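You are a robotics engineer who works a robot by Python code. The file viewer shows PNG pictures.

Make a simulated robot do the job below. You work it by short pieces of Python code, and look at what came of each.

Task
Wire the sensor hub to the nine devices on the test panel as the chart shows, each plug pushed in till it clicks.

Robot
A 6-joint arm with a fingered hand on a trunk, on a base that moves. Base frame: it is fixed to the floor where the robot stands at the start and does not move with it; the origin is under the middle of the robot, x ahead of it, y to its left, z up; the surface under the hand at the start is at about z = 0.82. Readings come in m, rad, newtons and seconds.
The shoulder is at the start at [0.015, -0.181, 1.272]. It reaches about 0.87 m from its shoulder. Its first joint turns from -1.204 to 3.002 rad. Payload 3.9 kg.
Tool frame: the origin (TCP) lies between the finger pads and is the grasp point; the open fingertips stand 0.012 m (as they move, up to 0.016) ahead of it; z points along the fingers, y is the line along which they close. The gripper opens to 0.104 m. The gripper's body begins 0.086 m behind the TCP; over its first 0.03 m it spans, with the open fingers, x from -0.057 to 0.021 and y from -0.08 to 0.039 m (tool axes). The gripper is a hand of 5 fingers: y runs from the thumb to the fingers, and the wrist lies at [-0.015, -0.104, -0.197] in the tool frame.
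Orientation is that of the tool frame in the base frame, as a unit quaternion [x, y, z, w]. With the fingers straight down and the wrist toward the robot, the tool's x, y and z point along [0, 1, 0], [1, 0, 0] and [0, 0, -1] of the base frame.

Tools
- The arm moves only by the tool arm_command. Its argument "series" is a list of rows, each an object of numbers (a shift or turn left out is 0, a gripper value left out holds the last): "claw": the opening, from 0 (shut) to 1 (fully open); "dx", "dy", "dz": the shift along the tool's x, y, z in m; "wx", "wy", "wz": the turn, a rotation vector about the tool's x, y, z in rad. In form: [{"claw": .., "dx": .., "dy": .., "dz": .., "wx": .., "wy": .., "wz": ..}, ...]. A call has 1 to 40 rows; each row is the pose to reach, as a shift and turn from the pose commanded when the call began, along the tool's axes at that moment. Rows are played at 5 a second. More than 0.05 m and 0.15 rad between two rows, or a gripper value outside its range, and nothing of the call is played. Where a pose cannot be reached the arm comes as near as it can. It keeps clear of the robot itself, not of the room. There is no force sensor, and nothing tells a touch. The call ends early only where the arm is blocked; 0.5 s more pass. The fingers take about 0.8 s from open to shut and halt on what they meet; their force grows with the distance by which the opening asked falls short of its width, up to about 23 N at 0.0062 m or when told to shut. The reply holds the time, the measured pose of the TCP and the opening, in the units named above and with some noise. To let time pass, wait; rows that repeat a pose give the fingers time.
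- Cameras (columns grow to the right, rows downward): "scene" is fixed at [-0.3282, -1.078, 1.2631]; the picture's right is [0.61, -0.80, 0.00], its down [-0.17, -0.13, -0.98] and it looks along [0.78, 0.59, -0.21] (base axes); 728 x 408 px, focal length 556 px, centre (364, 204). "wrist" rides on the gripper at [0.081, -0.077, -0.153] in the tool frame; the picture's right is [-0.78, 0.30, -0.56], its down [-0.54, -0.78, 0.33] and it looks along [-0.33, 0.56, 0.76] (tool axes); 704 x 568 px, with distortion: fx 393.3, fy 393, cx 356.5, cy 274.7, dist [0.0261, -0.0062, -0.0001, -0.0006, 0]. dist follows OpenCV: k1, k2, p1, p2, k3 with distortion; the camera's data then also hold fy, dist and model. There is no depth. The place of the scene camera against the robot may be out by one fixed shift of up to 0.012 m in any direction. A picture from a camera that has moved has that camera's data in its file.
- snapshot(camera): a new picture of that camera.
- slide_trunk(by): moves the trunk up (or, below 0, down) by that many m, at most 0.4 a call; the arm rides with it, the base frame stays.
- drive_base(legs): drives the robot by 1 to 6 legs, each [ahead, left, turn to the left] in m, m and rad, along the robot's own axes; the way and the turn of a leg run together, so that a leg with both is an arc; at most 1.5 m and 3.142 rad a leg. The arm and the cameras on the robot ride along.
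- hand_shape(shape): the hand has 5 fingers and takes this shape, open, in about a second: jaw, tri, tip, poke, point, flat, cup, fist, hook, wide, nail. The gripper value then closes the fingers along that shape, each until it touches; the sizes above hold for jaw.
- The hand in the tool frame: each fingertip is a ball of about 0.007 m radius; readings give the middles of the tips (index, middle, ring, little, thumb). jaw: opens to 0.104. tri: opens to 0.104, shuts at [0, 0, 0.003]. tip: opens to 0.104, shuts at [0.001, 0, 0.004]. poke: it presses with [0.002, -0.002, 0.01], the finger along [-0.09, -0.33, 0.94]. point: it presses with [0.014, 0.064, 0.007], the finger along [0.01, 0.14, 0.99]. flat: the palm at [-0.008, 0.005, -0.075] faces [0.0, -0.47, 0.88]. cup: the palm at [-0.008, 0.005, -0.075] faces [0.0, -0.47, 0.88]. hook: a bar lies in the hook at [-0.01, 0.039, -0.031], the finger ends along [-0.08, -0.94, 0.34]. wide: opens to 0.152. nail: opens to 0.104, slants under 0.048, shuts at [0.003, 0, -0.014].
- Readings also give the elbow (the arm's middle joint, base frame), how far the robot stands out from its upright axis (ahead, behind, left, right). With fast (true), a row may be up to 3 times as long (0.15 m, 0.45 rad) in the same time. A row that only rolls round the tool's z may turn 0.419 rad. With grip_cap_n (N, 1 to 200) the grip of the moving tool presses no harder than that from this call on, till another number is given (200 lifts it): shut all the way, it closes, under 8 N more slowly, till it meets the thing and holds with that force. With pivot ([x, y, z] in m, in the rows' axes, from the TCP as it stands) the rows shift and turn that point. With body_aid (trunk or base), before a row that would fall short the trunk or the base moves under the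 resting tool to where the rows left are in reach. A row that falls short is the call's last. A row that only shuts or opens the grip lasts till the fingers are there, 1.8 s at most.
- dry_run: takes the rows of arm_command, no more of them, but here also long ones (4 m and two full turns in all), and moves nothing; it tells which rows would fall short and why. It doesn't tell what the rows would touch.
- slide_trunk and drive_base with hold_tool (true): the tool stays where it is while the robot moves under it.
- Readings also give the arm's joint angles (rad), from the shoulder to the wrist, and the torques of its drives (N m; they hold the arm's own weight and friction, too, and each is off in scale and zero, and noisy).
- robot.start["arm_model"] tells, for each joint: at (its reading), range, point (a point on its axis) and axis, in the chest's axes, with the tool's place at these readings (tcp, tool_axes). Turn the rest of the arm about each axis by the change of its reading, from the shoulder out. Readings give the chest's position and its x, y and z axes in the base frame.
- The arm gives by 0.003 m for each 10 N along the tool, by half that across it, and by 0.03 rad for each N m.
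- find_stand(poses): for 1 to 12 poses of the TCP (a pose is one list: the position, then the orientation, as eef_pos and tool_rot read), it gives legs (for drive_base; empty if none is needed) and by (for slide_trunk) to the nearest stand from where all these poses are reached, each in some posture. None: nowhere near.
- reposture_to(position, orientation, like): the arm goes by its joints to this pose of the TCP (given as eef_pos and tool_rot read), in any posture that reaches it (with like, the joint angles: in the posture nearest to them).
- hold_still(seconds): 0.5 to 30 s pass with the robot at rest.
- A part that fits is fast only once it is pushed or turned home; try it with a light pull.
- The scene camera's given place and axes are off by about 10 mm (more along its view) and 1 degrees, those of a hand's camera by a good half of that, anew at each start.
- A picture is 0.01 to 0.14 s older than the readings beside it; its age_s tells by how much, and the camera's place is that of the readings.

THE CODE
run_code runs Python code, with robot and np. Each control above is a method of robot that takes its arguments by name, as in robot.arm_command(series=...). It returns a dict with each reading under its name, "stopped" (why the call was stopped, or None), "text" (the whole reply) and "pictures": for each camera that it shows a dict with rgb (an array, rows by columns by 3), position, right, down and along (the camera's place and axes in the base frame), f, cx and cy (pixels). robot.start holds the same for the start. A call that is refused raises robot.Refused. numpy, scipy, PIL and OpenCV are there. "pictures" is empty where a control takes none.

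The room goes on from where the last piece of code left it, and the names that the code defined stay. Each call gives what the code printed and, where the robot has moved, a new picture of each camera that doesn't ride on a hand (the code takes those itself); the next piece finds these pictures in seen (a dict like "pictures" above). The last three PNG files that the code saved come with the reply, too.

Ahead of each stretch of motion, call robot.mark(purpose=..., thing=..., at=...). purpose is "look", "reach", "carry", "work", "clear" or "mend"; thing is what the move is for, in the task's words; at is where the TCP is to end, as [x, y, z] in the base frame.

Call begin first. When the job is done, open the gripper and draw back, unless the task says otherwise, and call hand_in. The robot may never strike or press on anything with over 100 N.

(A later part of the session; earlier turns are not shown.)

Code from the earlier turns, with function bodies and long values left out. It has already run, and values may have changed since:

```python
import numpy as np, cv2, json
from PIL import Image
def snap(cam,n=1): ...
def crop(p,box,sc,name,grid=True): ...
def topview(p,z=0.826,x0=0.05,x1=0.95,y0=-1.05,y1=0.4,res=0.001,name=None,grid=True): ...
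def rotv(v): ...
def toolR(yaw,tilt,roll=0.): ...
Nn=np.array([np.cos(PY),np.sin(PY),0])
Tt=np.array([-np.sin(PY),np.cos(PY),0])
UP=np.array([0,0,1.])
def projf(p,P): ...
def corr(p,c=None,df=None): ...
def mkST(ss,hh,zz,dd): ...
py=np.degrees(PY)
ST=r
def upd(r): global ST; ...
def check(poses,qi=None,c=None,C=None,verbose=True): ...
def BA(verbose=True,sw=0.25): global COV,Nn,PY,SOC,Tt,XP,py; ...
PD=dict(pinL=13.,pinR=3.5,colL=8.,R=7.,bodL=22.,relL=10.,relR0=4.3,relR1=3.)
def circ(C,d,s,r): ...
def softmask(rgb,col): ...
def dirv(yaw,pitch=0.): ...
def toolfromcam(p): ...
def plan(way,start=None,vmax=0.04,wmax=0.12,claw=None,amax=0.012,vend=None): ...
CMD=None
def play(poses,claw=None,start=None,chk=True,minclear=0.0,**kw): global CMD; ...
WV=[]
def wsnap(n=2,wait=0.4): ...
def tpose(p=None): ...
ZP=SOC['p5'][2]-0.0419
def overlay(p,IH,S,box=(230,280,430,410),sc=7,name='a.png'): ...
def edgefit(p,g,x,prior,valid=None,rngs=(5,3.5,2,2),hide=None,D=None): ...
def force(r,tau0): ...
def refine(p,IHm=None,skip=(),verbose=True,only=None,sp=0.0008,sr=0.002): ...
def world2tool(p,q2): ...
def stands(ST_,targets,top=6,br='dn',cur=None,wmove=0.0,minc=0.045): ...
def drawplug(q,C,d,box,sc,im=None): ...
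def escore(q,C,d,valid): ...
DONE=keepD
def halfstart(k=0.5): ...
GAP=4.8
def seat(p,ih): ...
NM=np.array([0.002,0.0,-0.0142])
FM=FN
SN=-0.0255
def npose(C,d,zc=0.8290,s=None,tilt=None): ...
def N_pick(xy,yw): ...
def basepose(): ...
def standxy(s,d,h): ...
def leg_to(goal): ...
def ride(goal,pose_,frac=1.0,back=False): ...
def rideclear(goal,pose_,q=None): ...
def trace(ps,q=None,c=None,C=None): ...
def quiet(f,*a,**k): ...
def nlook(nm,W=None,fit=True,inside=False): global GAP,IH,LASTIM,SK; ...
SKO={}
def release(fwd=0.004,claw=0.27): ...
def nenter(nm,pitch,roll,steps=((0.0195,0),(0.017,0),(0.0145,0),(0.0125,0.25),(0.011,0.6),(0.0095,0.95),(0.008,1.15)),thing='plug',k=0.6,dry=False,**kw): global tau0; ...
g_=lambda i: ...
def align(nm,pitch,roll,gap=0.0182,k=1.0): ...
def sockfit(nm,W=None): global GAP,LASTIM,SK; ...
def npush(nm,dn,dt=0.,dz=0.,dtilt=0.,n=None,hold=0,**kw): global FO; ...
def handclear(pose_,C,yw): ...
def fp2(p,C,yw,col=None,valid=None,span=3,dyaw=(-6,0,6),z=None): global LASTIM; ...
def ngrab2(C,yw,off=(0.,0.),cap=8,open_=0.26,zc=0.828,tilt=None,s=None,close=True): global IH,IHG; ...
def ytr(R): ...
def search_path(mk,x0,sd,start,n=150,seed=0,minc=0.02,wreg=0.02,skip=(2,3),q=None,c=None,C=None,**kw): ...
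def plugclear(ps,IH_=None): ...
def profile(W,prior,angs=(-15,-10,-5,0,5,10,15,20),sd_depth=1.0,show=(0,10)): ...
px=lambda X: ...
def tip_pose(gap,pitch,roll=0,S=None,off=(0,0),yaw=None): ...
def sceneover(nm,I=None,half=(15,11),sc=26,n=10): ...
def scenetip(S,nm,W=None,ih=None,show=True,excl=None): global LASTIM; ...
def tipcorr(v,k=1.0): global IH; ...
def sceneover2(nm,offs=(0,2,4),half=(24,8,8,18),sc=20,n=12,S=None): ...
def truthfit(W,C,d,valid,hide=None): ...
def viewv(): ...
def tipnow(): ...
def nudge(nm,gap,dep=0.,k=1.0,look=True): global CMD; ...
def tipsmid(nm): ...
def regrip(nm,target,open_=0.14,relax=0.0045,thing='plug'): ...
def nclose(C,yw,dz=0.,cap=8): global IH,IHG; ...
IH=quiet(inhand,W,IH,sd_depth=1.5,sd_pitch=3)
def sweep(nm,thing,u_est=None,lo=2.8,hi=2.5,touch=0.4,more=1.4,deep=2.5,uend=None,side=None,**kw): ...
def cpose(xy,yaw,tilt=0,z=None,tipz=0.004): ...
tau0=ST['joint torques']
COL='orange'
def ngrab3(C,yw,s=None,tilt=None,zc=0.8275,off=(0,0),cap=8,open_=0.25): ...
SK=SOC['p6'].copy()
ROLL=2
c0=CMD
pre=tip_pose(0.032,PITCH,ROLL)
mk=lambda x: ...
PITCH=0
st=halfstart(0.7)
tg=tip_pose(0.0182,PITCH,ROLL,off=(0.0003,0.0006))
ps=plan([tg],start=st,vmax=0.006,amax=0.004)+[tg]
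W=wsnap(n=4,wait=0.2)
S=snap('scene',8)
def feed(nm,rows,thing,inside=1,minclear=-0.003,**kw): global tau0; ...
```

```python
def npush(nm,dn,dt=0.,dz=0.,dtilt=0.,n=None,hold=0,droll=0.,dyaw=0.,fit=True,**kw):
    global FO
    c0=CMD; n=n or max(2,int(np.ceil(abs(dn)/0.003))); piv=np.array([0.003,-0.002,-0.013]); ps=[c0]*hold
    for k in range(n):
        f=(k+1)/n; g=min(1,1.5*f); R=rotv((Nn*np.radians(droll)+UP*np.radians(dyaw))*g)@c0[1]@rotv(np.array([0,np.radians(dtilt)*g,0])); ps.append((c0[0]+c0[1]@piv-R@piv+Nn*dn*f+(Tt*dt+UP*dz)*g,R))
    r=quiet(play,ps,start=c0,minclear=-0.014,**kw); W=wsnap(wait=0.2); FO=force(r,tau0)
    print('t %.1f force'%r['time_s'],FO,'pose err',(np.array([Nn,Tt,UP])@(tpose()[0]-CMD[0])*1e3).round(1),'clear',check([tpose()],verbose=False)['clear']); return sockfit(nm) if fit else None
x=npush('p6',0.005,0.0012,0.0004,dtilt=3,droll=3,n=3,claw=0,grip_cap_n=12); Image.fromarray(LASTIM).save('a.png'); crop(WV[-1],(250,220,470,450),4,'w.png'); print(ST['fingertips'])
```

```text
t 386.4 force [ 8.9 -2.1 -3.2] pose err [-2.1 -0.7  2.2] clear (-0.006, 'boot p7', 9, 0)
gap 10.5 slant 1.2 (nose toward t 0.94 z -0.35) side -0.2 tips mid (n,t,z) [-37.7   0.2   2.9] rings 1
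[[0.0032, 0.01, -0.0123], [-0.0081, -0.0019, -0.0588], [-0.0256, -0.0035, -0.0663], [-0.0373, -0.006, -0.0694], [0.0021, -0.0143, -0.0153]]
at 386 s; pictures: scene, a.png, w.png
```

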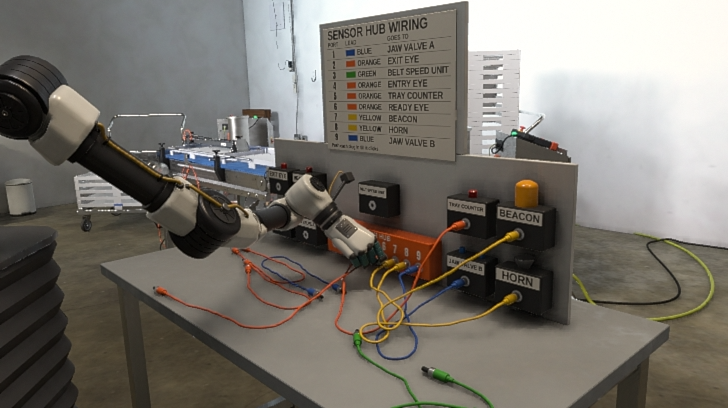

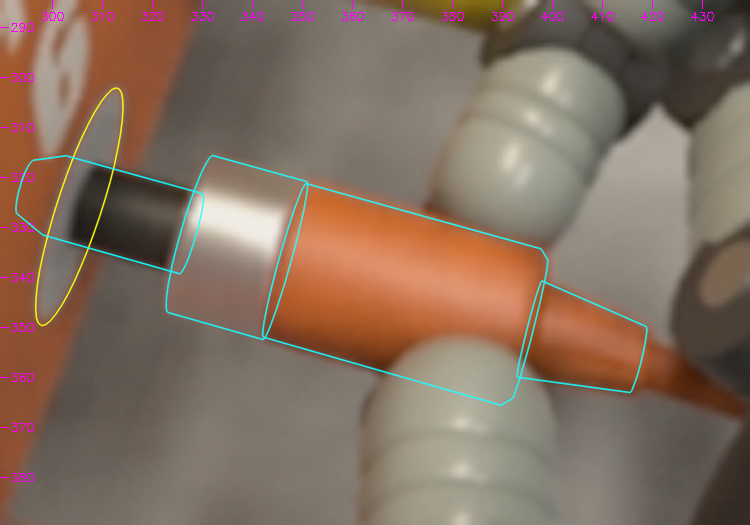

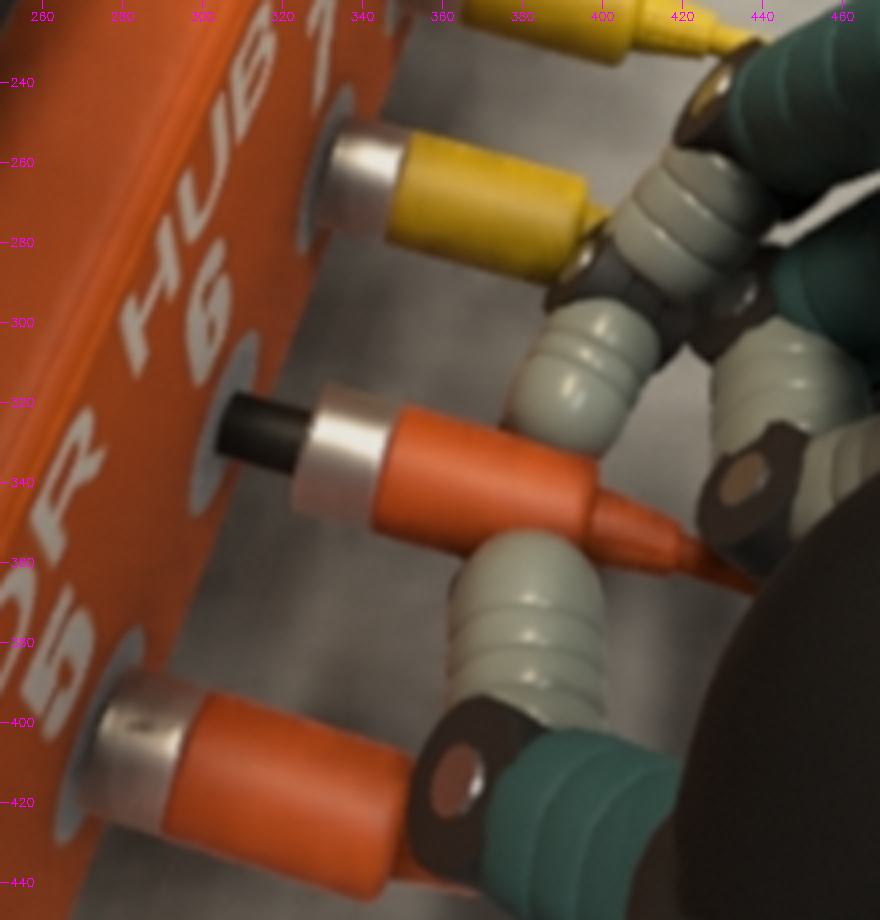

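```python
B=np.array([Nn,Tt,UP]); m=tipsmid('p6'); c0=CMD; a=(c0[0]-Nn*0.0015,c0[1]); tg=(tpose()[0]+B.T@(np.array([-50.0,0.3,0.6])*1e-3-m),c0[1]); print((B@(tg[0]-a[0])*1e3).round(1))
mid=(a[0]+(tg[0]-a[0])*0.5+UP*0.0008,a[1])
robot.mark(purpose='work',thing='orange plug for port 6',at=tg[0].tolist())
quiet(play,[a,a,mid,tg],start=c0,claw=[0.125,0.125,0.125,0.115],minclear=-0.014); wsnap(wait=0.2); print('pose err',(B@(tpose()[0]-CMD[0])*1e3).round(1),ST['finger_gap'],ST['fingertips']); x=sockfit('p6')
Image.fromarray(LASTIM).save('a.png'); crop(WV[-1],(250,220,470,450),4,'w.png');
```

```text
[-12.9  -0.5  -0.2]
pose err [ 0.7 -1.3 -0.5] 0.0126 [[0.0033, 0.013, -0.0135], [-0.0084, -0.0029, -0.0564], [-0.0257, -0.0056, -0.064], [-0.0373, -0.006, -0.0694], [0.0016, -0.0149, -0.0155]]
gap 10.7 slant -1.6 (nose toward t 0.94 z -0.35) side 0.1 tips mid (n,t,z) [-49.2  -0.6   0.6] rings 1
at 388 s; pictures: scene, a.png, w.png
```

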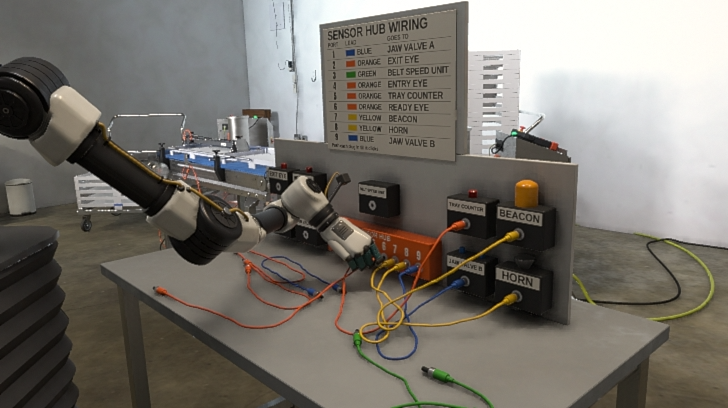

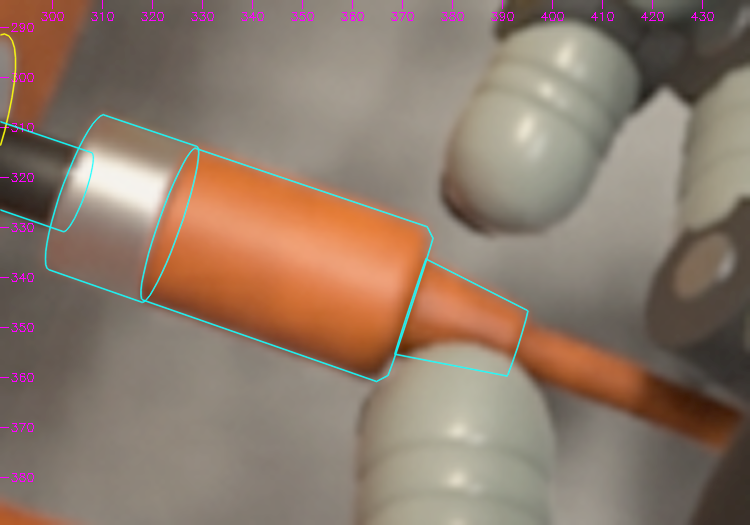

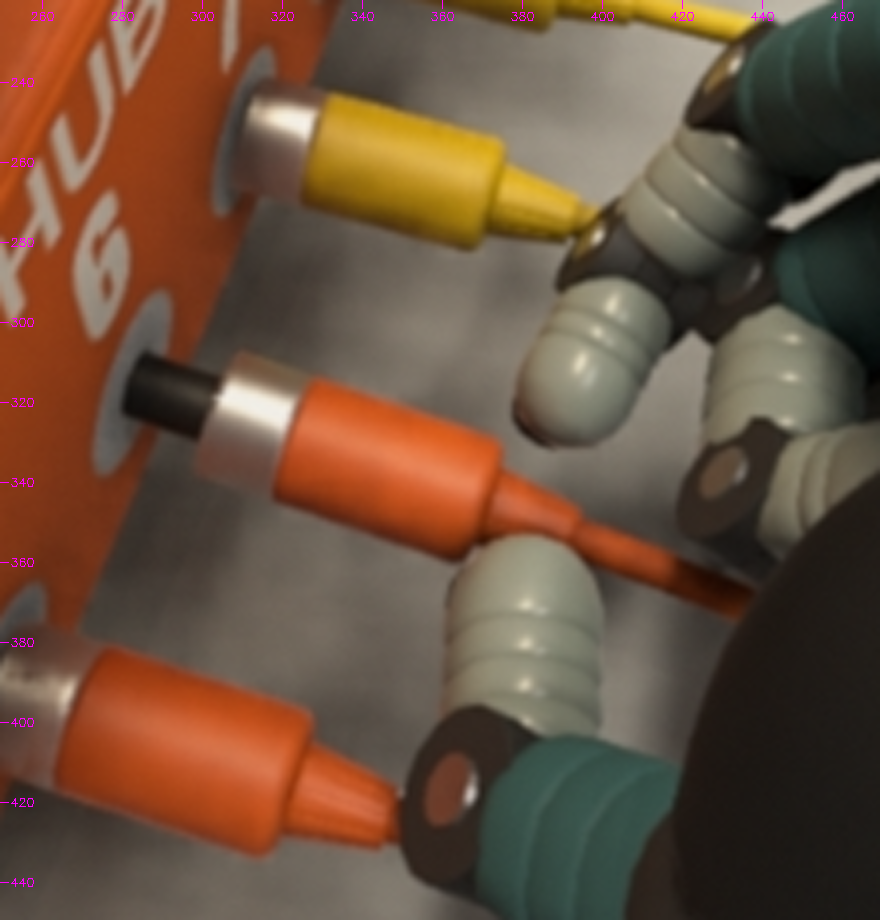

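```python
c0=CMD; mk_=lambda n,t,z:(c0[0]+B.T@np.array([n,t,z])*1e-3,c0[1]); tau0=ST['joint torques']
ps=[mk_(0,0.5,-2.6),mk_(0,0.6,-2.8),mk_(0,0.6,-2.8),mk_(2.5,0.7,-1.4),mk_(5,0.8,-0.3),mk_(7.5,0.9,0.2)]
r=quiet(play,ps,start=c0,claw=[0.115,0.025,0.025,0.025,0.025,0.025],minclear=-0.014,grip_cap_n=24); wsnap(wait=0.2)
print('force',force(r,tau0),'pose err',(B@(tpose()[0]-CMD[0])*1e3).round(1),ST['finger_gap'],ST['fingertips']); x=sockfit('p6')
Image.fromarray(LASTIM).save('a.png'); crop(WV[-1],(250,220,470,450),4,'w.png');
```

```text
force [8.3 1.1 1.3] pose err [-3.7 -1.9  0.7] 0.004 [[0.0045, 0.0073, -0.0144], [-0.0078, -0.0031, -0.0589], [-0.0249, -0.0054, -0.0656], [-0.0356, -0.0071, -0.0702], [0.0022, -0.01, -0.0157]]
gap -1.4 slant 0.2 (nose toward t 0.94 z -0.35) side -0.3 tips mid (n,t,z) [-44.4  -0.7   2.1] rings 2
at 390 s; pictures: scene, a.png, w.png
```

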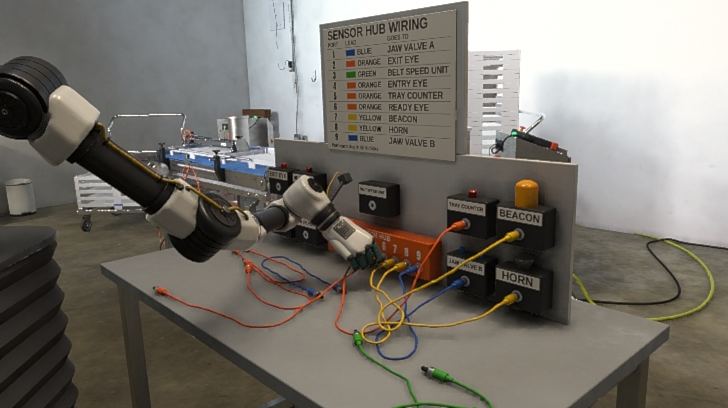

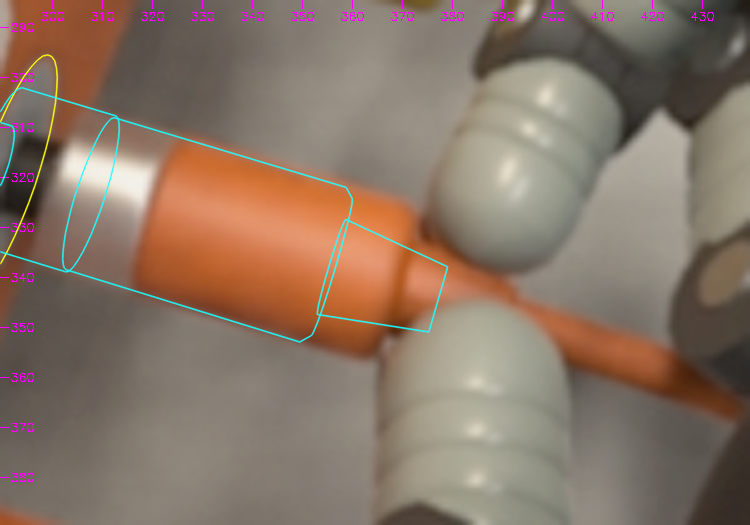

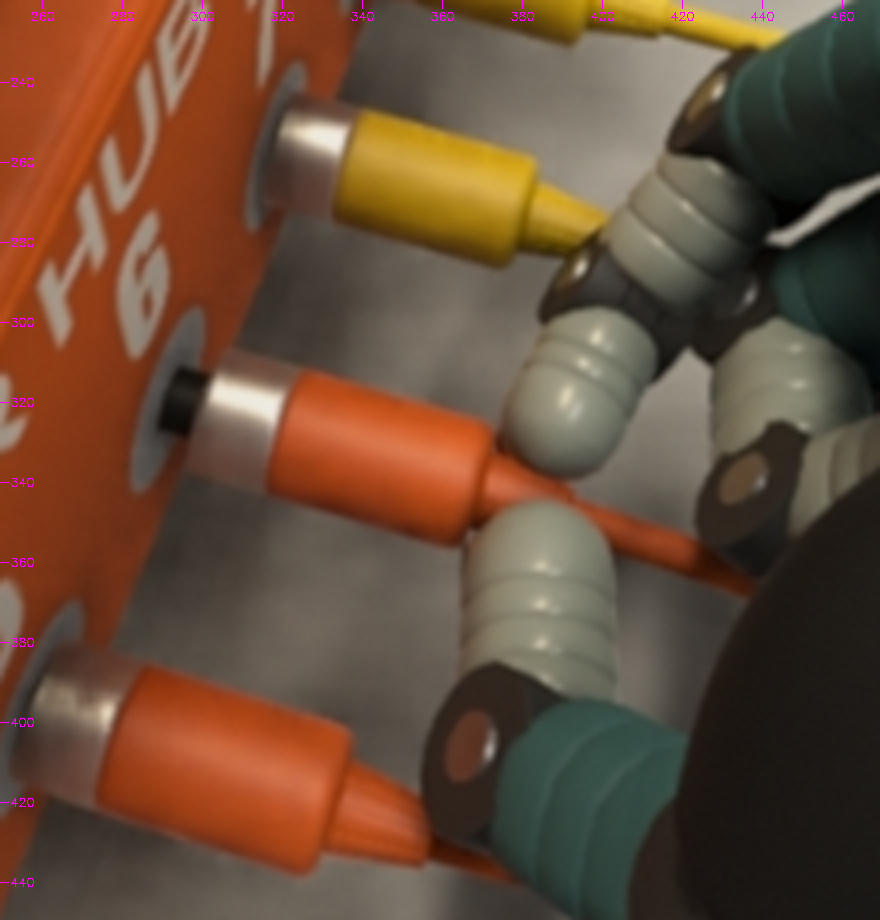

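```python
def sockfit(nm,W=None):
    """gap and visible slant of the plug in its socket (start from the colour mask)"""
    global GAP,LASTIM,SK
    W=WV[-1] if W is None else W; q2,ob=refine(W,IH,skip=DONE+[nm],verbose=False); S0=SOC[nm]+(SKO.get(nm,0) if len(ob) else SK-SOC[nm])
    vv=S0-q2['position']; vv-=Nn*(vv@Nn); vv/=np.linalg.norm(vv); a=np.cross(Nn,vv)
    def g(x):
        d=Nn+a*np.radians(x[1]); d/=np.linalg.norm(d); return S0+Nn*0.004-d*(x[0]+4)*1e-3+a*x[2]*1e-3,d
    # where the coloured body begins along the axis
    ss=np.arange(4,30,0.25); X=S0[None]-Nn*ss[:,None]*1e-3-vv*0.0068; mc=softmask(W['rgb'],COL).astype(np.float32); pr=0
    for o in (-2,0,2,4): uv=projf(q2,X+a*o*1e-3).astype(np.float32); pr=pr+cv2.remap(mc,uv[None,:,0],uv[None,:,1],cv2.INTER_LINEAR)[0]/4
    k=np.argmax([pr[i:i+16].mean()-pr[i-12:i].mean() for i in range(12,len(ss)-16)])+12; gc=ss[k]-PD['colL']
    x0=max([(g0,y0,l) for g0 in gc+np.arange(-1.5,1.6,.5) for y0 in (-4,-2,0,2,4) for l in (-1,0,1)],key=lambda x:escore(q2,*g(x),FM))
    x,info=edgefit(q2,g,np.array(x0,float),lambda x:[x[2]/1.0],FM,rngs=(3,2),hide=lambda P_,T,I:(I//2!=4)&((P_-S0)@Nn<-0.003)&(I//2!=5))
    P,R=toolfromcam(W); Rw,tw=world2tool(W,q2); f=np.array(W['st']['fingertips']); B_=np.array([Nn,Tt,UP])@Rw.T; S_=Rw@S0+tw
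    print('gap %.1f (colour %.1f) slant %.1f (nose toward t %.2f z %.2f)'%(x[0],gc,x[1],a@Tt,a[2]),'side %.1f'%x[2],'tips mid (n,t,z)',(B_@((f[0]+f[4])/2-S_)*1e3).round(1),'rings',len(ob))
    GAP=x[0]; im=crop(q2,(275,285,440,390),5,None); px=lambda X:np.round((projf(q2,X)-(275,285)+.5)*5*4).astype(np.int32); cv2.polylines(im,[px(circ(S0,Nn,0,11.25))],True,(255,255,0),1,cv2.LINE_AA,2)
    LASTIM=(255*(drawplug(q2,*g(x),np.array((275,285,440,390)),5,im)/255.)**0.7).astype(np.uint8); return x
sockfit('p6')
x=npush('p6',0.011,0.0012,-0.0004,n=3,claw=0.025,grip_cap_n=24); Image.fromarray(LASTIM).save('a.png'); crop(WV[-1],(250,220,470,450),4,'w.png'); print(ST['fingertips'])
```

```text
gap 5.2 (colour 4.8) slant 0.6 (nose toward t 0.94 z -0.35) side -0.2 tips mid (n,t,z) [-44.4  -0.7   2.1] rings 2
t 391.7 force [22.3  0.5 -0.9] pose err [-9.4 -4.5 -0.3] clear (-0.008, 'boot p7', 9, 0)
gap 0.1 (colour -0.2) slant 0.2 (nose toward t 0.94 z -0.35) side -0.1 tips mid (n,t,z) [-39.5  -0.4   2.2] rings 2
[[0.0045, 0.0073, -0.0144], [-0.0078, -0.0031, -0.0589], [-0.0251, -0.004, -0.0658], [-0.0368, -0.0063, -0.0702], [0.0018, -0.0099, -0.0164]]
at 392 s; pictures: scene, a.png, w.png
```

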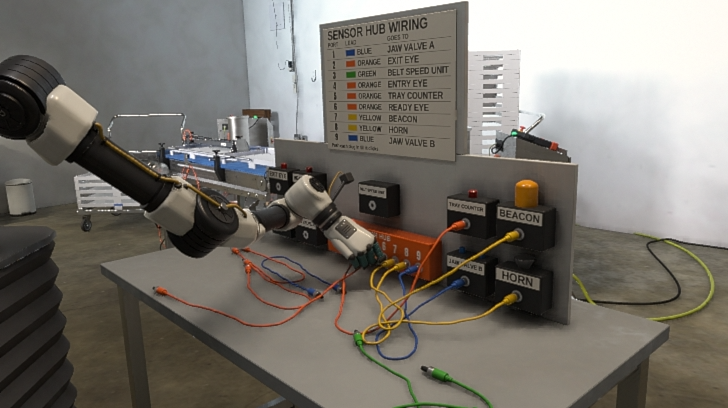

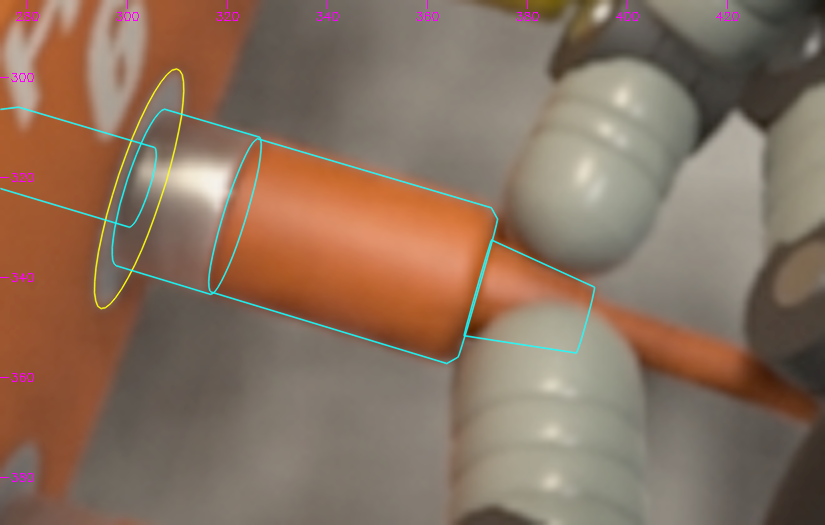

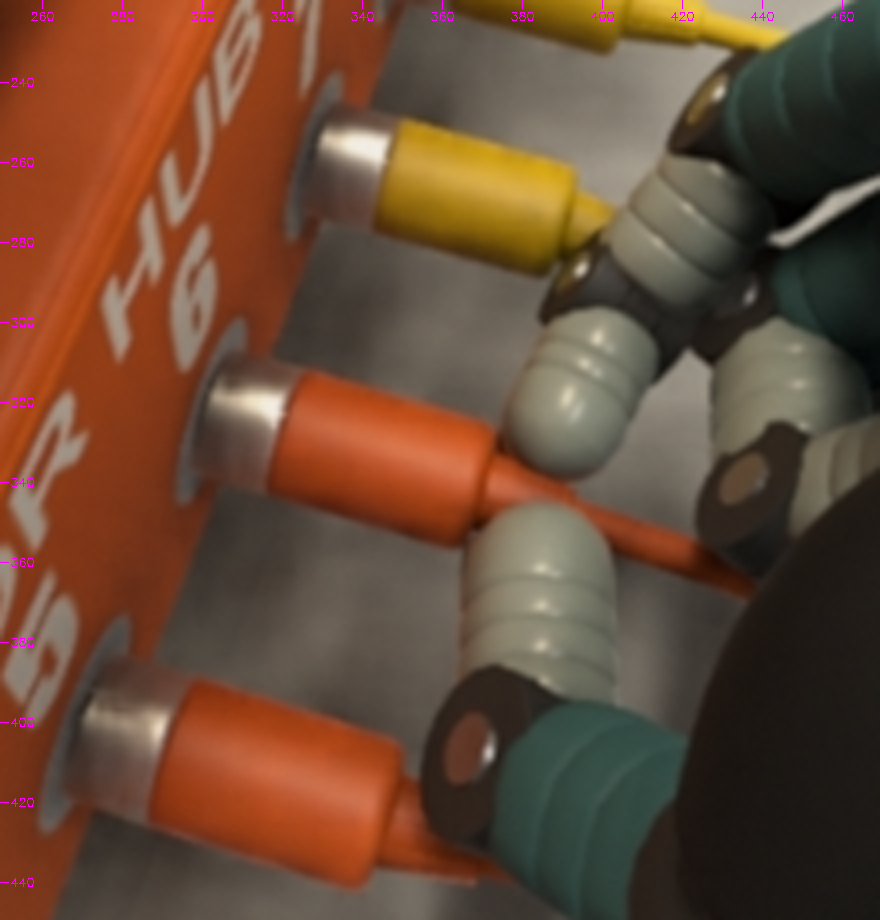

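```python
x=npush('p6',-0.0135,-0.0052,-0.0005,n=3,claw=0.0,grip_cap_n=16); Image.fromarray(LASTIM).save('a.png'); print(ST['fingertips'],ST['finger_gap'])
S=snap('scene',8); topview(corr(S),x0=0.15,x1=0.85,y0=-0.85,y1=0.3,name='tv.png');
Wv=[w for w in WV if abs(w['st']['time_s']-373.9)<0.3][-1]; topview(corr(Wv),z=0.827,x0=0.44,x1=0.74,y0=-0.3,y1=0.2,res=0.0004,name='tw.png');
```

```text
t 394.6 force [-3.  -2.8 -0.9] pose err [1.9 1.1 0.3] clear (-0.006, 'boot p7', 9, 0)
gap 0.3 (colour 0.1) slant 1.1 (nose toward t 0.94 z -0.34) side 0.1 tips mid (n,t,z) [-41.3  -1.5   0.6] rings 1
[[0.0045, 0.0065, -0.0133], [-0.0078, -0.0031, -0.0589], [-0.0251, -0.004, -0.0658], [-0.0368, -0.0063, -0.0702], [0.003, -0.0108, -0.0138]] 0.0019
at 395 s; pictures: scene, a.png, tv.png, tw.png
```

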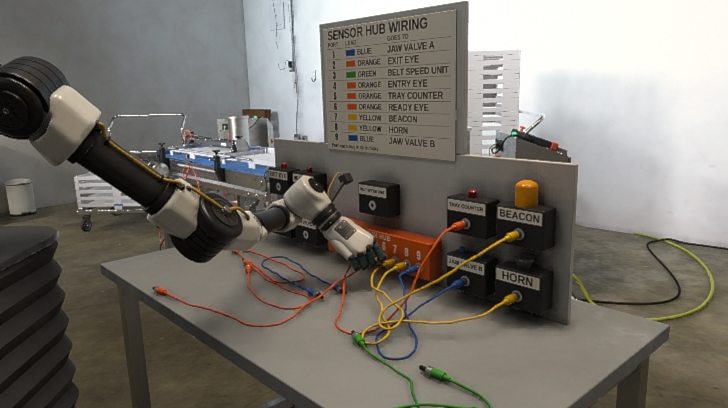

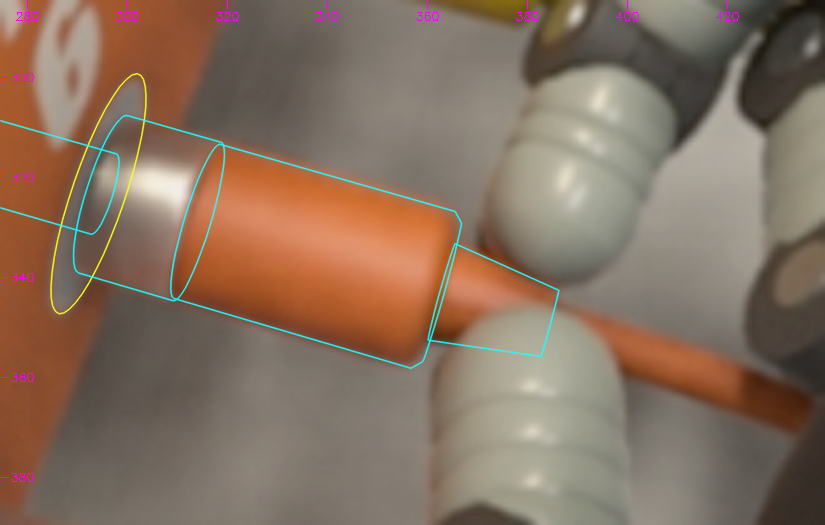

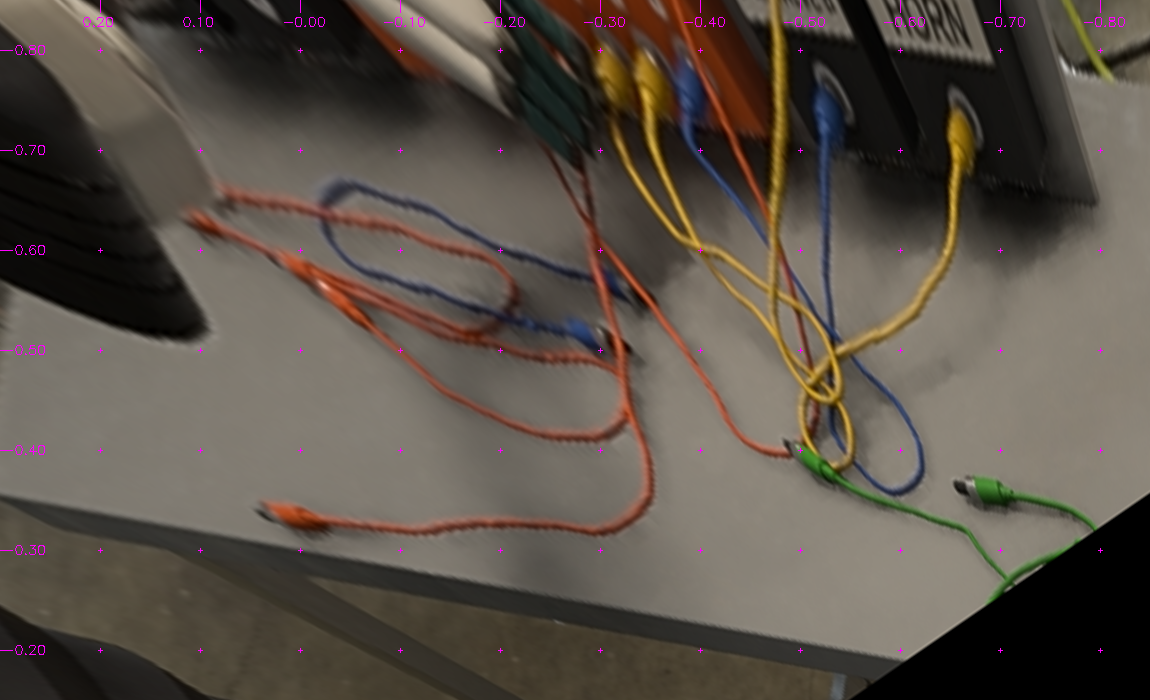

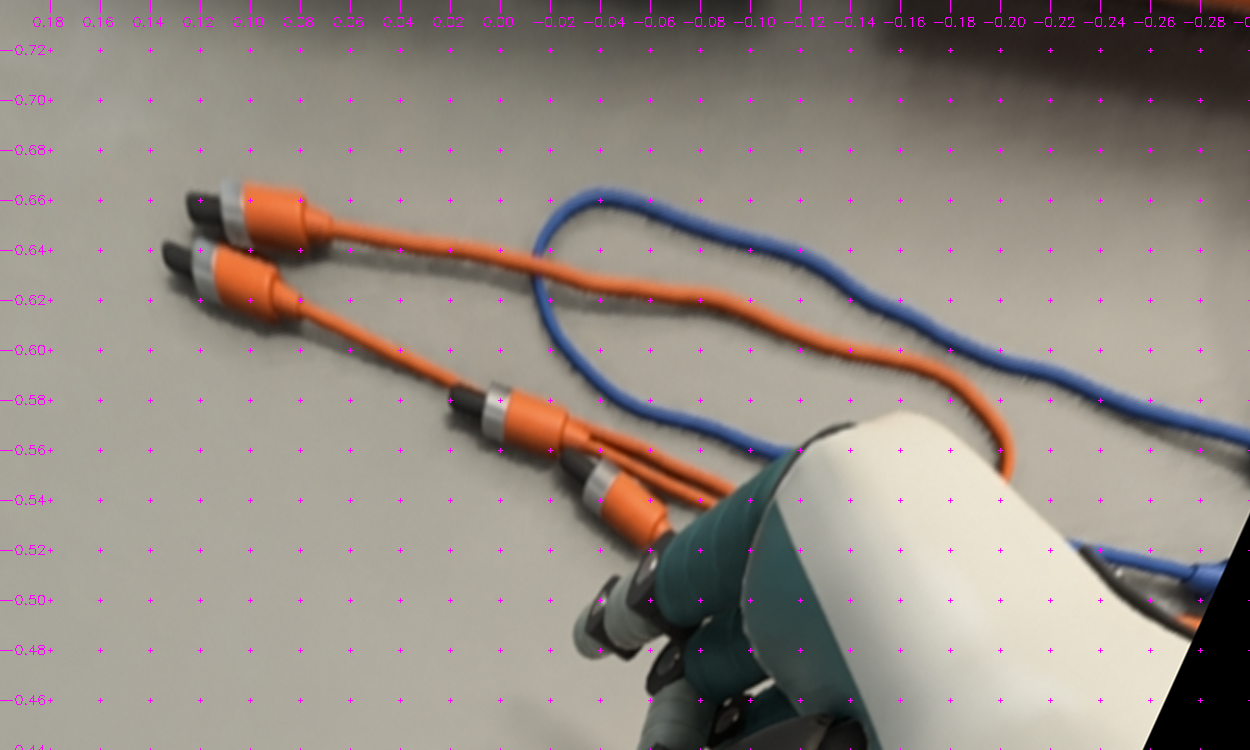

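```python
DONE.append('p6')
G=mkST(np.arange(-0.1,0.46,0.025),np.arange(10,75,4),[-0.01],[0.02,-0.02,-0.06])
kOa1=N_pick((0.658,0.111),83); kOa2=N_pick((0.635,0.13),65); kOb2=N_pick((0.548,-0.035),52); kOb1=N_pick((0.577,0.006),65)
def insT(nm,roll,tilt=30): R=toolR(py,tilt,roll); return [(SOC[nm]+Nn*(SN-g)-R@NM,R) for g in (0.045,-0.006)]
for t,T in (('Oa1 p4',kOa1+insT('p4',-24)),('Oa2 ENTRY',kOa2+insT('ENTRY',0,33)),('all4',kOa1+insT('p4',-24)+kOa2+insT('ENTRY',0,33)),('Oa1 p4 Oa2',kOa1+insT('p4',-24)+kOa2),('ENTRY Ob2 p2',insT('ENTRY',0,33)+kOb2+insT('p2',0)),('A p1',insT('A',0,33)+insT('p1',-20)),('EXIT',kOb1+insT('EXIT',0,28))):
    print(t); stands(G,T,top=3,minc=0.025)
```

```text
Oa1 p4
s 0.25 d 0.02 h 18 z -0.01 margins [0.83 0.72 0.69 0.61] clear [0.07 0.09 0.03 0.03]
s 0.22 d 0.02 h 18 z -0.01 margins [0.76 0.74 0.65 0.64] clear [0.07 0.08 0.03 0.03]
s 0.25 d 0.02 h 22 z -0.01 margins [0.81 0.68 0.64 0.63] clear [0.08 0.11 0.03 0.03]
Oa2 ENTRY
s 0.40 d -0.02 h 14 z -0.01 margins [0.84 0.73 0.62 0.62] clear [0.09 0.12 0.08 0.09]
s 0.42 d -0.02 h 14 z -0.01 margins [0.76 0.73 0.64 0.63] clear [0.09 0.14 0.08 0.09]
s 0.45 d 0.02 h 10 z -0.01 margins [0.77 0.66 0.61 0.64] clear [0.09 0.14 0.07 0.09]
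all4
s 0.32 d 0.02 h 18 z -0.01 margins [0.75 0.72 0.67 0.48 0.68 0.55 0.48 0.56] clear [0.1  0.13 0.03 0.03 0.07 0.1  0.07 0.09]
s 0.30 d 0.02 h 18 z -0.01 margins [0.82 0.71 0.71 0.53 0.69 0.55 0.47 0.51] clear [0.09 0.12 0.03 0.03 0.06 0.09 0.07 0.09]
s 0.20 d -0.02 h 26 z -0.01 margins [0.87 0.81 0.62 0.52 0.7  0.69 0.47 0.47] clear [0.08 0.1  0.03 0.03 0.05 0.07 0.09 0.09]
Oa1 p4 Oa2
s 0.25 d 0.02 h 18 z -0.01 margins [0.83 0.72 0.69 0.61 0.63 0.59] clear [0.07 0.09 0.03 0.03 0.05 0.07]
s 0.22 d 0.02 h 22 z -0.01 margins [0.82 0.69 0.6  0.66 0.64 0.57] clear [0.07 0.09 0.03 0.03 0.05 0.07]
s 0.27 d 0.02 h 18 z -0.01 margins [0.84 0.71 0.73 0.57 0.7  0.57] clear [0.08 0.1  0.03 0.03 0.05 0.08]
ENTRY Ob2 p2
s 0.27 d -0.02 h 14 z -0.01 margins [0.39 0.39 0.68 0.39 0.72 0.52] clear [0.09 0.09 0.07 0.11 0.1  0.08]
s 0.20 d -0.02 h 22 z -0.01 margins [0.41 0.34 0.6  0.36 0.55 0.68] clear [0.09 0.09 0.06 0.11 0.1  0.09]
s 0.30 d -0.02 h 10 z -0.01 margins [0.36 0.33 0.72 0.54 0.74 0.39] clear [0.09 0.09 0.08 0.12 0.1  0.08]
A p1
s 0.32 d 0.02 h 10 z -0.01 margins [0.61 0.63 0.74 0.58] clear [0.07 0.09 0.04 0.04]
s 0.35 d 0.02 h 14 z -0.01 margins [0.58 0.69 0.72 0.61] clear [0.07 0.09 0.04 0.04]
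s 0.37 d 0.02 h 14 z -0.01 margins [0.59 0.71 0.76 0.58] clear [0.08 0.09 0.04 0.04]
EXIT
s 0.45 d -0.06 h 10 z -0.01 margins [0.47 0.44 0.48 0.44] clear [0.11 0.16 0.15 0.11]
s 0.42 d -0.06 h 10 z -0.01 margins [0.51 0.49 0.47 0.43] clear [0.11 0.15 0.15 0.11]
s 0.40 d -0.06 h 10 z -0.01 margins [0.56 0.55 0.46 0.41] clear [0.11 0.15 0.15 0.11]
at 395 s; pictures: none, as the robot has not moved
```

```python
G=mkST(np.arange(0.15,0.42,0.02),np.arange(4,35,2),[-0.01],[0.0,-0.02,-0.04])
T=kOa1[:1]+insT('p4',-24)+kOa2[:1]+insT('ENTRY',0,33)+kOb2[:1]+insT('p2',0)+insT('A',0,33)+insT('p1',-20)
stands(G,T,top=5,minc=0.025)
goal=standxy(0.29,-0.02,16); gp,gR=npose(np.array([0.658,0.111,ZP]),dirv(np.radians(83)))
c0,a,p0,cl=release(fwd=0.002,claw=0.16); first=(a[0]-Nn*0.012-a[1][:,2]*0.035,a[1])
for off in ((-0.04,-0.03,0.075),(-0.06,-0.05,0.08)):
    pre=ride(goal,(gp+np.array(off),gR),back=True); ps=plan([first,pre],start=a,vmax=0.035,wmax=0.14); o=check(p0+ps); print(pre[0],ytr(pre[1]),len(ps),rideclear(goal,pre,o['q']))
```

```text
s 0.21 d -0.02 h 24 z -0.01 margins [0.87 0.66 0.49 0.68 0.46 0.45 0.55 0.55 0.68 0.48 0.62 0.54 0.58] clear [0.08 0.03 0.03 0.05 0.09 0.09 0.06 0.1  0.09 0.08 0.09 0.04 0.04]
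s 0.21 d -0.02 h 26 z -0.01 margins [0.86 0.64 0.51 0.73 0.47 0.51 0.44 0.54 0.67 0.46 0.59 0.51 0.6 ] clear [0.08 0.03 0.03 0.06 0.09 0.09 0.06 0.1  0.09 0.08 0.09 0.04 0.04]
s 0.23 d -0.02 h 22 z -0.01 margins [0.86 0.69 0.44 0.69 0.45 0.47 0.53 0.59 0.66 0.51 0.65 0.58 0.55] clear [0.08 0.03 0.03 0.06 0.09 0.09 0.06 0.1  0.08 0.08 0.09 0.04 0.04]
s 0.21 d 0.00 h 24 z -0.01 margins [0.87 0.6  0.6  0.66 0.44 0.48 0.49 0.51 0.63 0.44 0.56 0.49 0.63] clear [0.08 0.03 0.03 0.05 0.09 0.09 0.06 0.1  0.09 0.07 0.09 0.04 0.04]
s 0.23 d 0.00 h 22 z -0.01 margins [0.88 0.66 0.56 0.68 0.44 0.48 0.47 0.55 0.67 0.47 0.59 0.53 0.67] clear [0.08 0.03 0.03 0.05 0.08 0.09 0.06 0.1  0.09 0.07 0.09 0.04 0.04]
{'err': 0.0001, 'margin': 0.44, 'sv': 0.066, 'jump': 0.21, 'clear': (-0.006, 'boot p7', 9, 0), 'q': array([ 0.03,  0.77,  0.  ,  1.82,  0.78, -0.95,  0.74])}
[ 0.5219 -0.0433  0.8906] [106.6487  29.       0.    ] 18 (0.073, 'table', 4)
{'err': 0.0001, 'margin': 0.44, 'sv': 0.045, 'jump': 0.24, 'clear': (-0.006, 'boot p7', 9, 0), 'q': array([-0.11,  0.92,  0.  ,  1.88,  0.84, -0.83,  0.84])}
[ 0.5116 -0.0696  0.8956] [106.6487  29.       0.    ] 18 (0.074, 'table', 4)
at 395 s; pictures: none, as the robot has not moved
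```

```python
goal=standxy(0.23,-0.01,22); pre=ride(goal,(gp+np.array((-0.02,-0.035,0.07)),gR),back=True); ps=plan([first,(np.array([0.59,-0.25,0.92]),toolR(25,29,0)),pre],start=a,vmax=0.04,wmax=0.145); o=check(p0+ps); print(pre[0],len(ps),rideclear(goal,pre,o['q']))
robot.mark(purpose='clear',thing='orange plug in port 6',at=first[0].tolist())
quiet(play,p0+ps,start=c0,claw=[0.1,0.14,0.15,0.16]+[0.26]*(len(ps)-2),minclear=-0.01,grip_cap_n=12)
robot.mark(purpose='reach',thing='orange plug for port 4',at=gp.tolist())
r=upd(robot.drive_base(legs=[leg_to(goal)])); print(r['stopped'],r['time_s'],basepose())
W=wsnap(); Image.fromarray(W['rgb']).save('w.png'); Oa1=fp2(W,np.array([0.658,0.111,ZP]),83); Oa2=fp2(W,np.array([0.634,0.124,ZP]),66,span=4,dyaw=(-8,8)); Image.fromarray(LASTIM).save('a.png')
topview(corr(W),z=0.827,x0=0.55,x1=0.8,y0=-0.05,y1=0.22,res=0.0004,name='tw.png');
```

```text
{'err': 0.0001, 'margin': 0.41, 'sv': 0.064, 'jump': 0.19, 'clear': (-0.006, 'boot p7', 9, 0), 'q': array([-0.  ,  0.74,  0.  ,  1.83,  0.66, -0.94,  0.88])}
[ 0.5242 -0.0492  0.8856] 18 (0.064, 'table', 4)
None 402.5 [0.0339 0.2299 0.381 ]
plug at [0.656  0.1092 0.8287] yaw 82.1 shift [-2.4 -1.7] inliers 111
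plug at [0.6338 0.1192 0.8287] yaw 68.8 shift [ 0.7 -5.2] inliers 107
at 403 s; pictures: scene, w.png, a.png, tw.png
```

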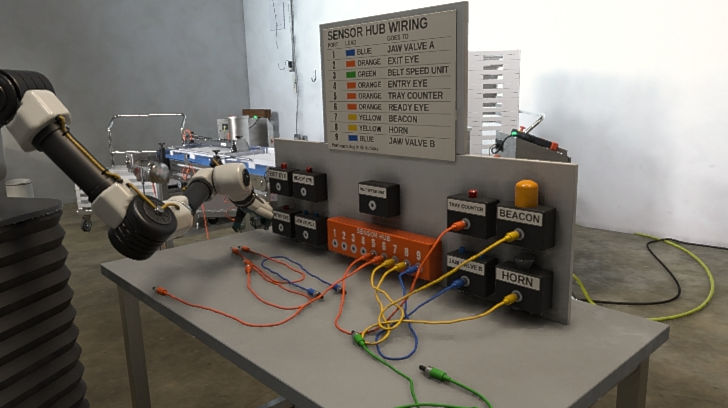

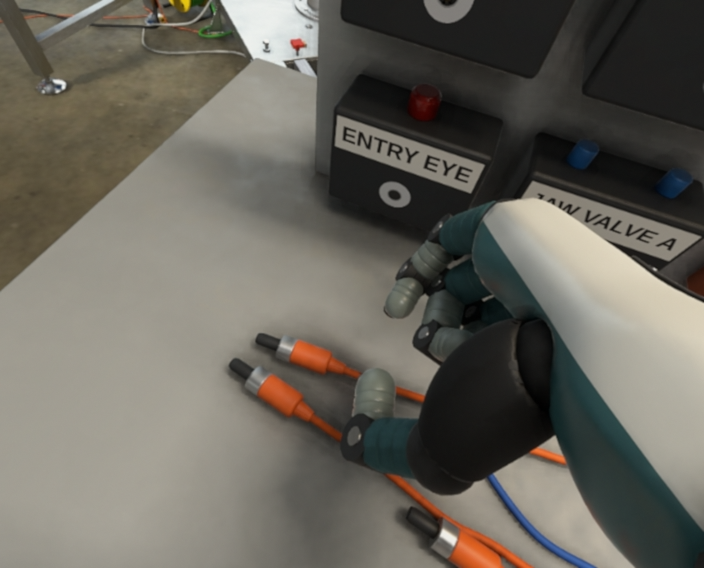

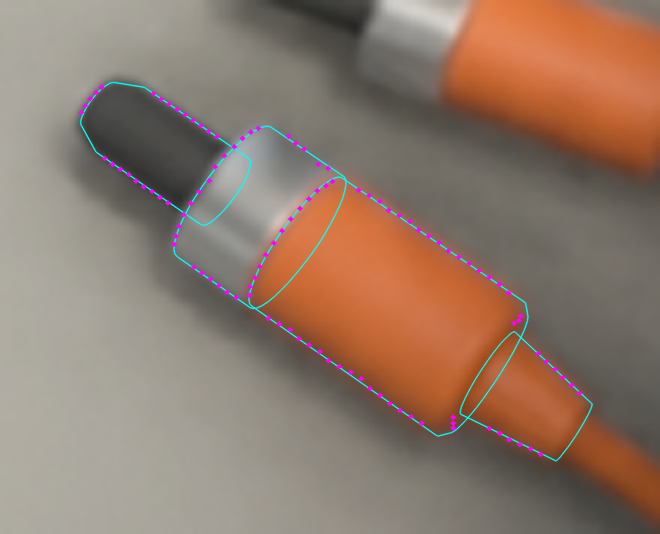

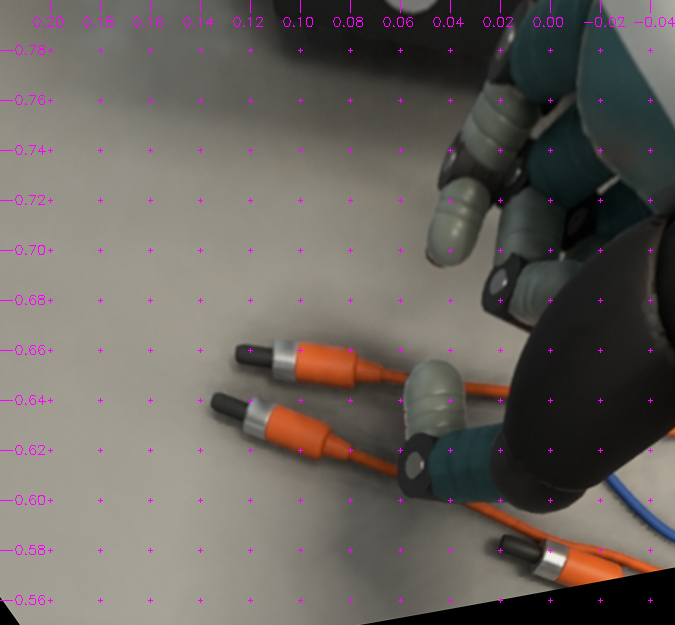

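```python
def nslide(C,yw,back=0.028,side=0.,open_=0.21,tilt=None,s=None,zc=0.8277,lift=0.001,via=()):
    """come down behind the plug, over its cord, and slide forward round it"""
    d=dirv(np.radians(yw)); lf=np.cross(UP,d); gp,gR=npose(C,d,zc=zc,tilt=tilt,s=s); st=tpose(); b=gp-d*back+lf*side
    ps=plan(list(via)+[(b+UP*0.016-d*0.004,gR),(b+UP*lift,gR)],start=st,vmax=0.02,wmax=0.1,amax=0.01,vend=0.007)
    ps+=plan([(gp+UP*lift*0.6-d*0.004,gR),(gp,gR)],start=ps[-1],vmax=0.009,amax=0.007,vend=0.004)
    r=quiet(play,ps,start=st,claw=open_,minclear=-0.014); W=wsnap(wait=0.2); print(len(ps),'rows; pos err',((tpose()[0]-CMD[0])*1e3).round(1),'curled',(np.array(r['fingertips'])[1:4]*1e3).round(0).tolist()); return seat(C,yw,s)
def seat(C,yw,s=None,span=3):
    W=WV[-1]; Cc,yc=fp2(W,C,yw,span=span); P,R=tpose(); g=R.T@(Cc+dirv(np.radians(yc))*(SN if s is None else s)-P)-NM; f=np.array(ST['fingertips'])
    zt=(P+f@R.T)[[0,4],2]; print('plug - pinch (tool)',(g*1e3).round(1),'tips z',zt.round(4),'hand yaw %.1f'%ytr(R)[0]); return Cc,yc,zt.mean()
Cc,yc,zt=nslide(*Oa1,side=-0.002,s=-0.0265); Image.fromarray(WV[-1]['rgb']).save('w.png')
```

```text
11 rows; pos err [-1.4 -0.   1.6] curled [[-10.0, -4.0, -47.0], [-25.0, -7.0, -55.0], [-36.0, -9.0, -62.0]]
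plug at [0.6552 0.1097 0.8287] yaw 81.7 shift [-0.9  0.5] inliers 98
plug - pinch (tool) [0.2 0.4 0.8] tips z [0.83 0.83] hand yaw 82.1
at 405 s; pictures: scene, w.png
```

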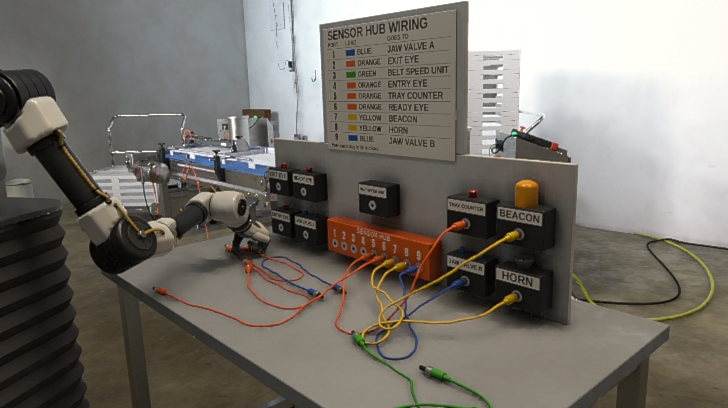

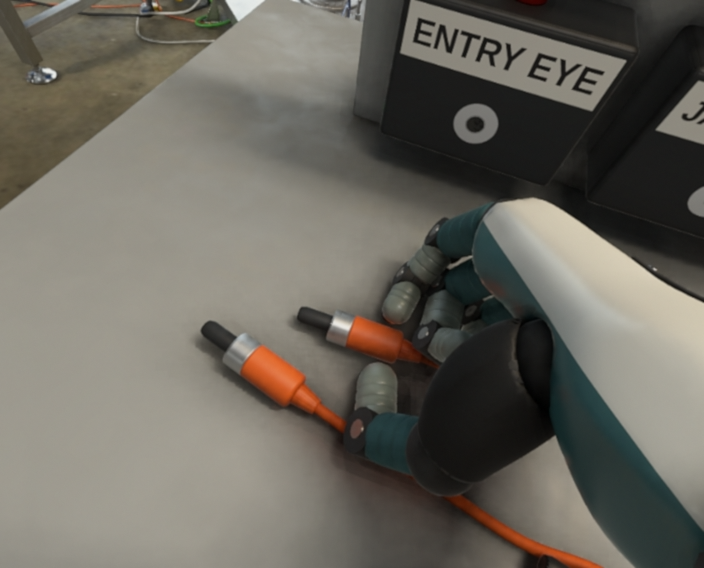

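```python
W=nclose(Cc,yc,dz=-0.002); overlay(W,IH,SOC['p7'],box=(265,280,435,390),sc=5,name='a.png')
SK=SOC['p4'].copy(); ROLL=-24; PITCH=0; YAWP=0; c0=CMD; pre=tip_pose(0.030,PITCH,ROLL); pre2=tip_pose(0.055,PITCH,ROLL)
mk=lambda x:[(c0[0]+np.array([0.0,-0.004,0.04]),c0[1]),(np.array([x[0],-0.02,x[1]]),toolR(x[2],x[3],x[4])),(np.array([x[5],-0.17,x[6]]),toolR(x[7],x[8],x[9])),(pre2[0]+UP*0.02,pre2[1]),pre]
ps,x=search_path(mk,[0.655,0.91,50,28,-5, 0.63,0.915,12,28,-15],[.012,.008,6,3,4]*2,c0,n=100,vmax=0.035,wmax=0.14,amax=0.012,vend=0.007,skip=(2,4)); print(plugclear(ps)); trace(ps[::2])
```

```text
tcp off [-1.4 -0.8  2.2]
t 407.2 plug z 0.8305 tips above plug -2.7 -1.9 tips s -26.2 y plug -2.4 tips 10.8 -14.1 level at tilt 29.1 yaw -0.3 reading 9.3
score 66
cost 0.35 [  0.658   0.91   49.529  28.     -4.932   0.631   0.915  11.445  28.117 -15.646] 18 rows
{'err': 0.0001, 'margin': 0.58, 'sv': 0.084, 'jump': 0.19, 'clear': (0.002, 'table', 4, 0), 'q': array([ 0.22,  0.64,  0.  ,  1.02, -0.57, -1.29,  2.23])}
(0.013, 'hub', 0, 17)
0 [0.653 0.087 0.824] e 0.0001 [ 0.11  0.5   0.    1.63  0.52 -0.91  0.72] (0.002, 'table', 4)
1 [0.654 0.064 0.864] e 0.0001 [ 0.06  0.58  0.    1.75  0.44 -0.97  0.93] (0.042, 'table', 4)
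2 [0.656 0.015 0.891] e 0.0000 [-0.01  0.65  0.    1.82  0.21 -1.02  1.3 ] (0.055, 'A', 10)
3 [ 0.654 -0.038  0.909] e 0.0000 [-0.06  0.71  0.    1.85  0.02 -1.13  1.6 ] (0.058, 'A', 10)
4 [ 0.644 -0.096  0.913] e 0.0000 [-0.1   0.74  0.    1.82 -0.14 -1.25  1.83] (0.071, 'hub', 9)
5 [ 0.634 -0.155  0.913] e 0.0000 [-0.09  0.75  0.    1.73 -0.25 -1.38  2.  ] (0.077, 'hub', 9)
6 [ 0.628 -0.218  0.899] e 0.0000 [-0.04  0.73  0.    1.54 -0.36 -1.43  2.11] (0.074, 'table', 11)
7 [ 0.624 -0.275  0.88 ] e 0.0000 [ 0.07  0.7   0.    1.28 -0.46 -1.41  2.2 ] (0.047, 'boot p5', 9)
8 [ 0.643 -0.287  0.861] e 0.0001 [ 0.19  0.65  0.    1.07 -0.55 -1.32  2.22] (0.019, 'boot p5', 9)
at 407 s; pictures: scene, a.png
```

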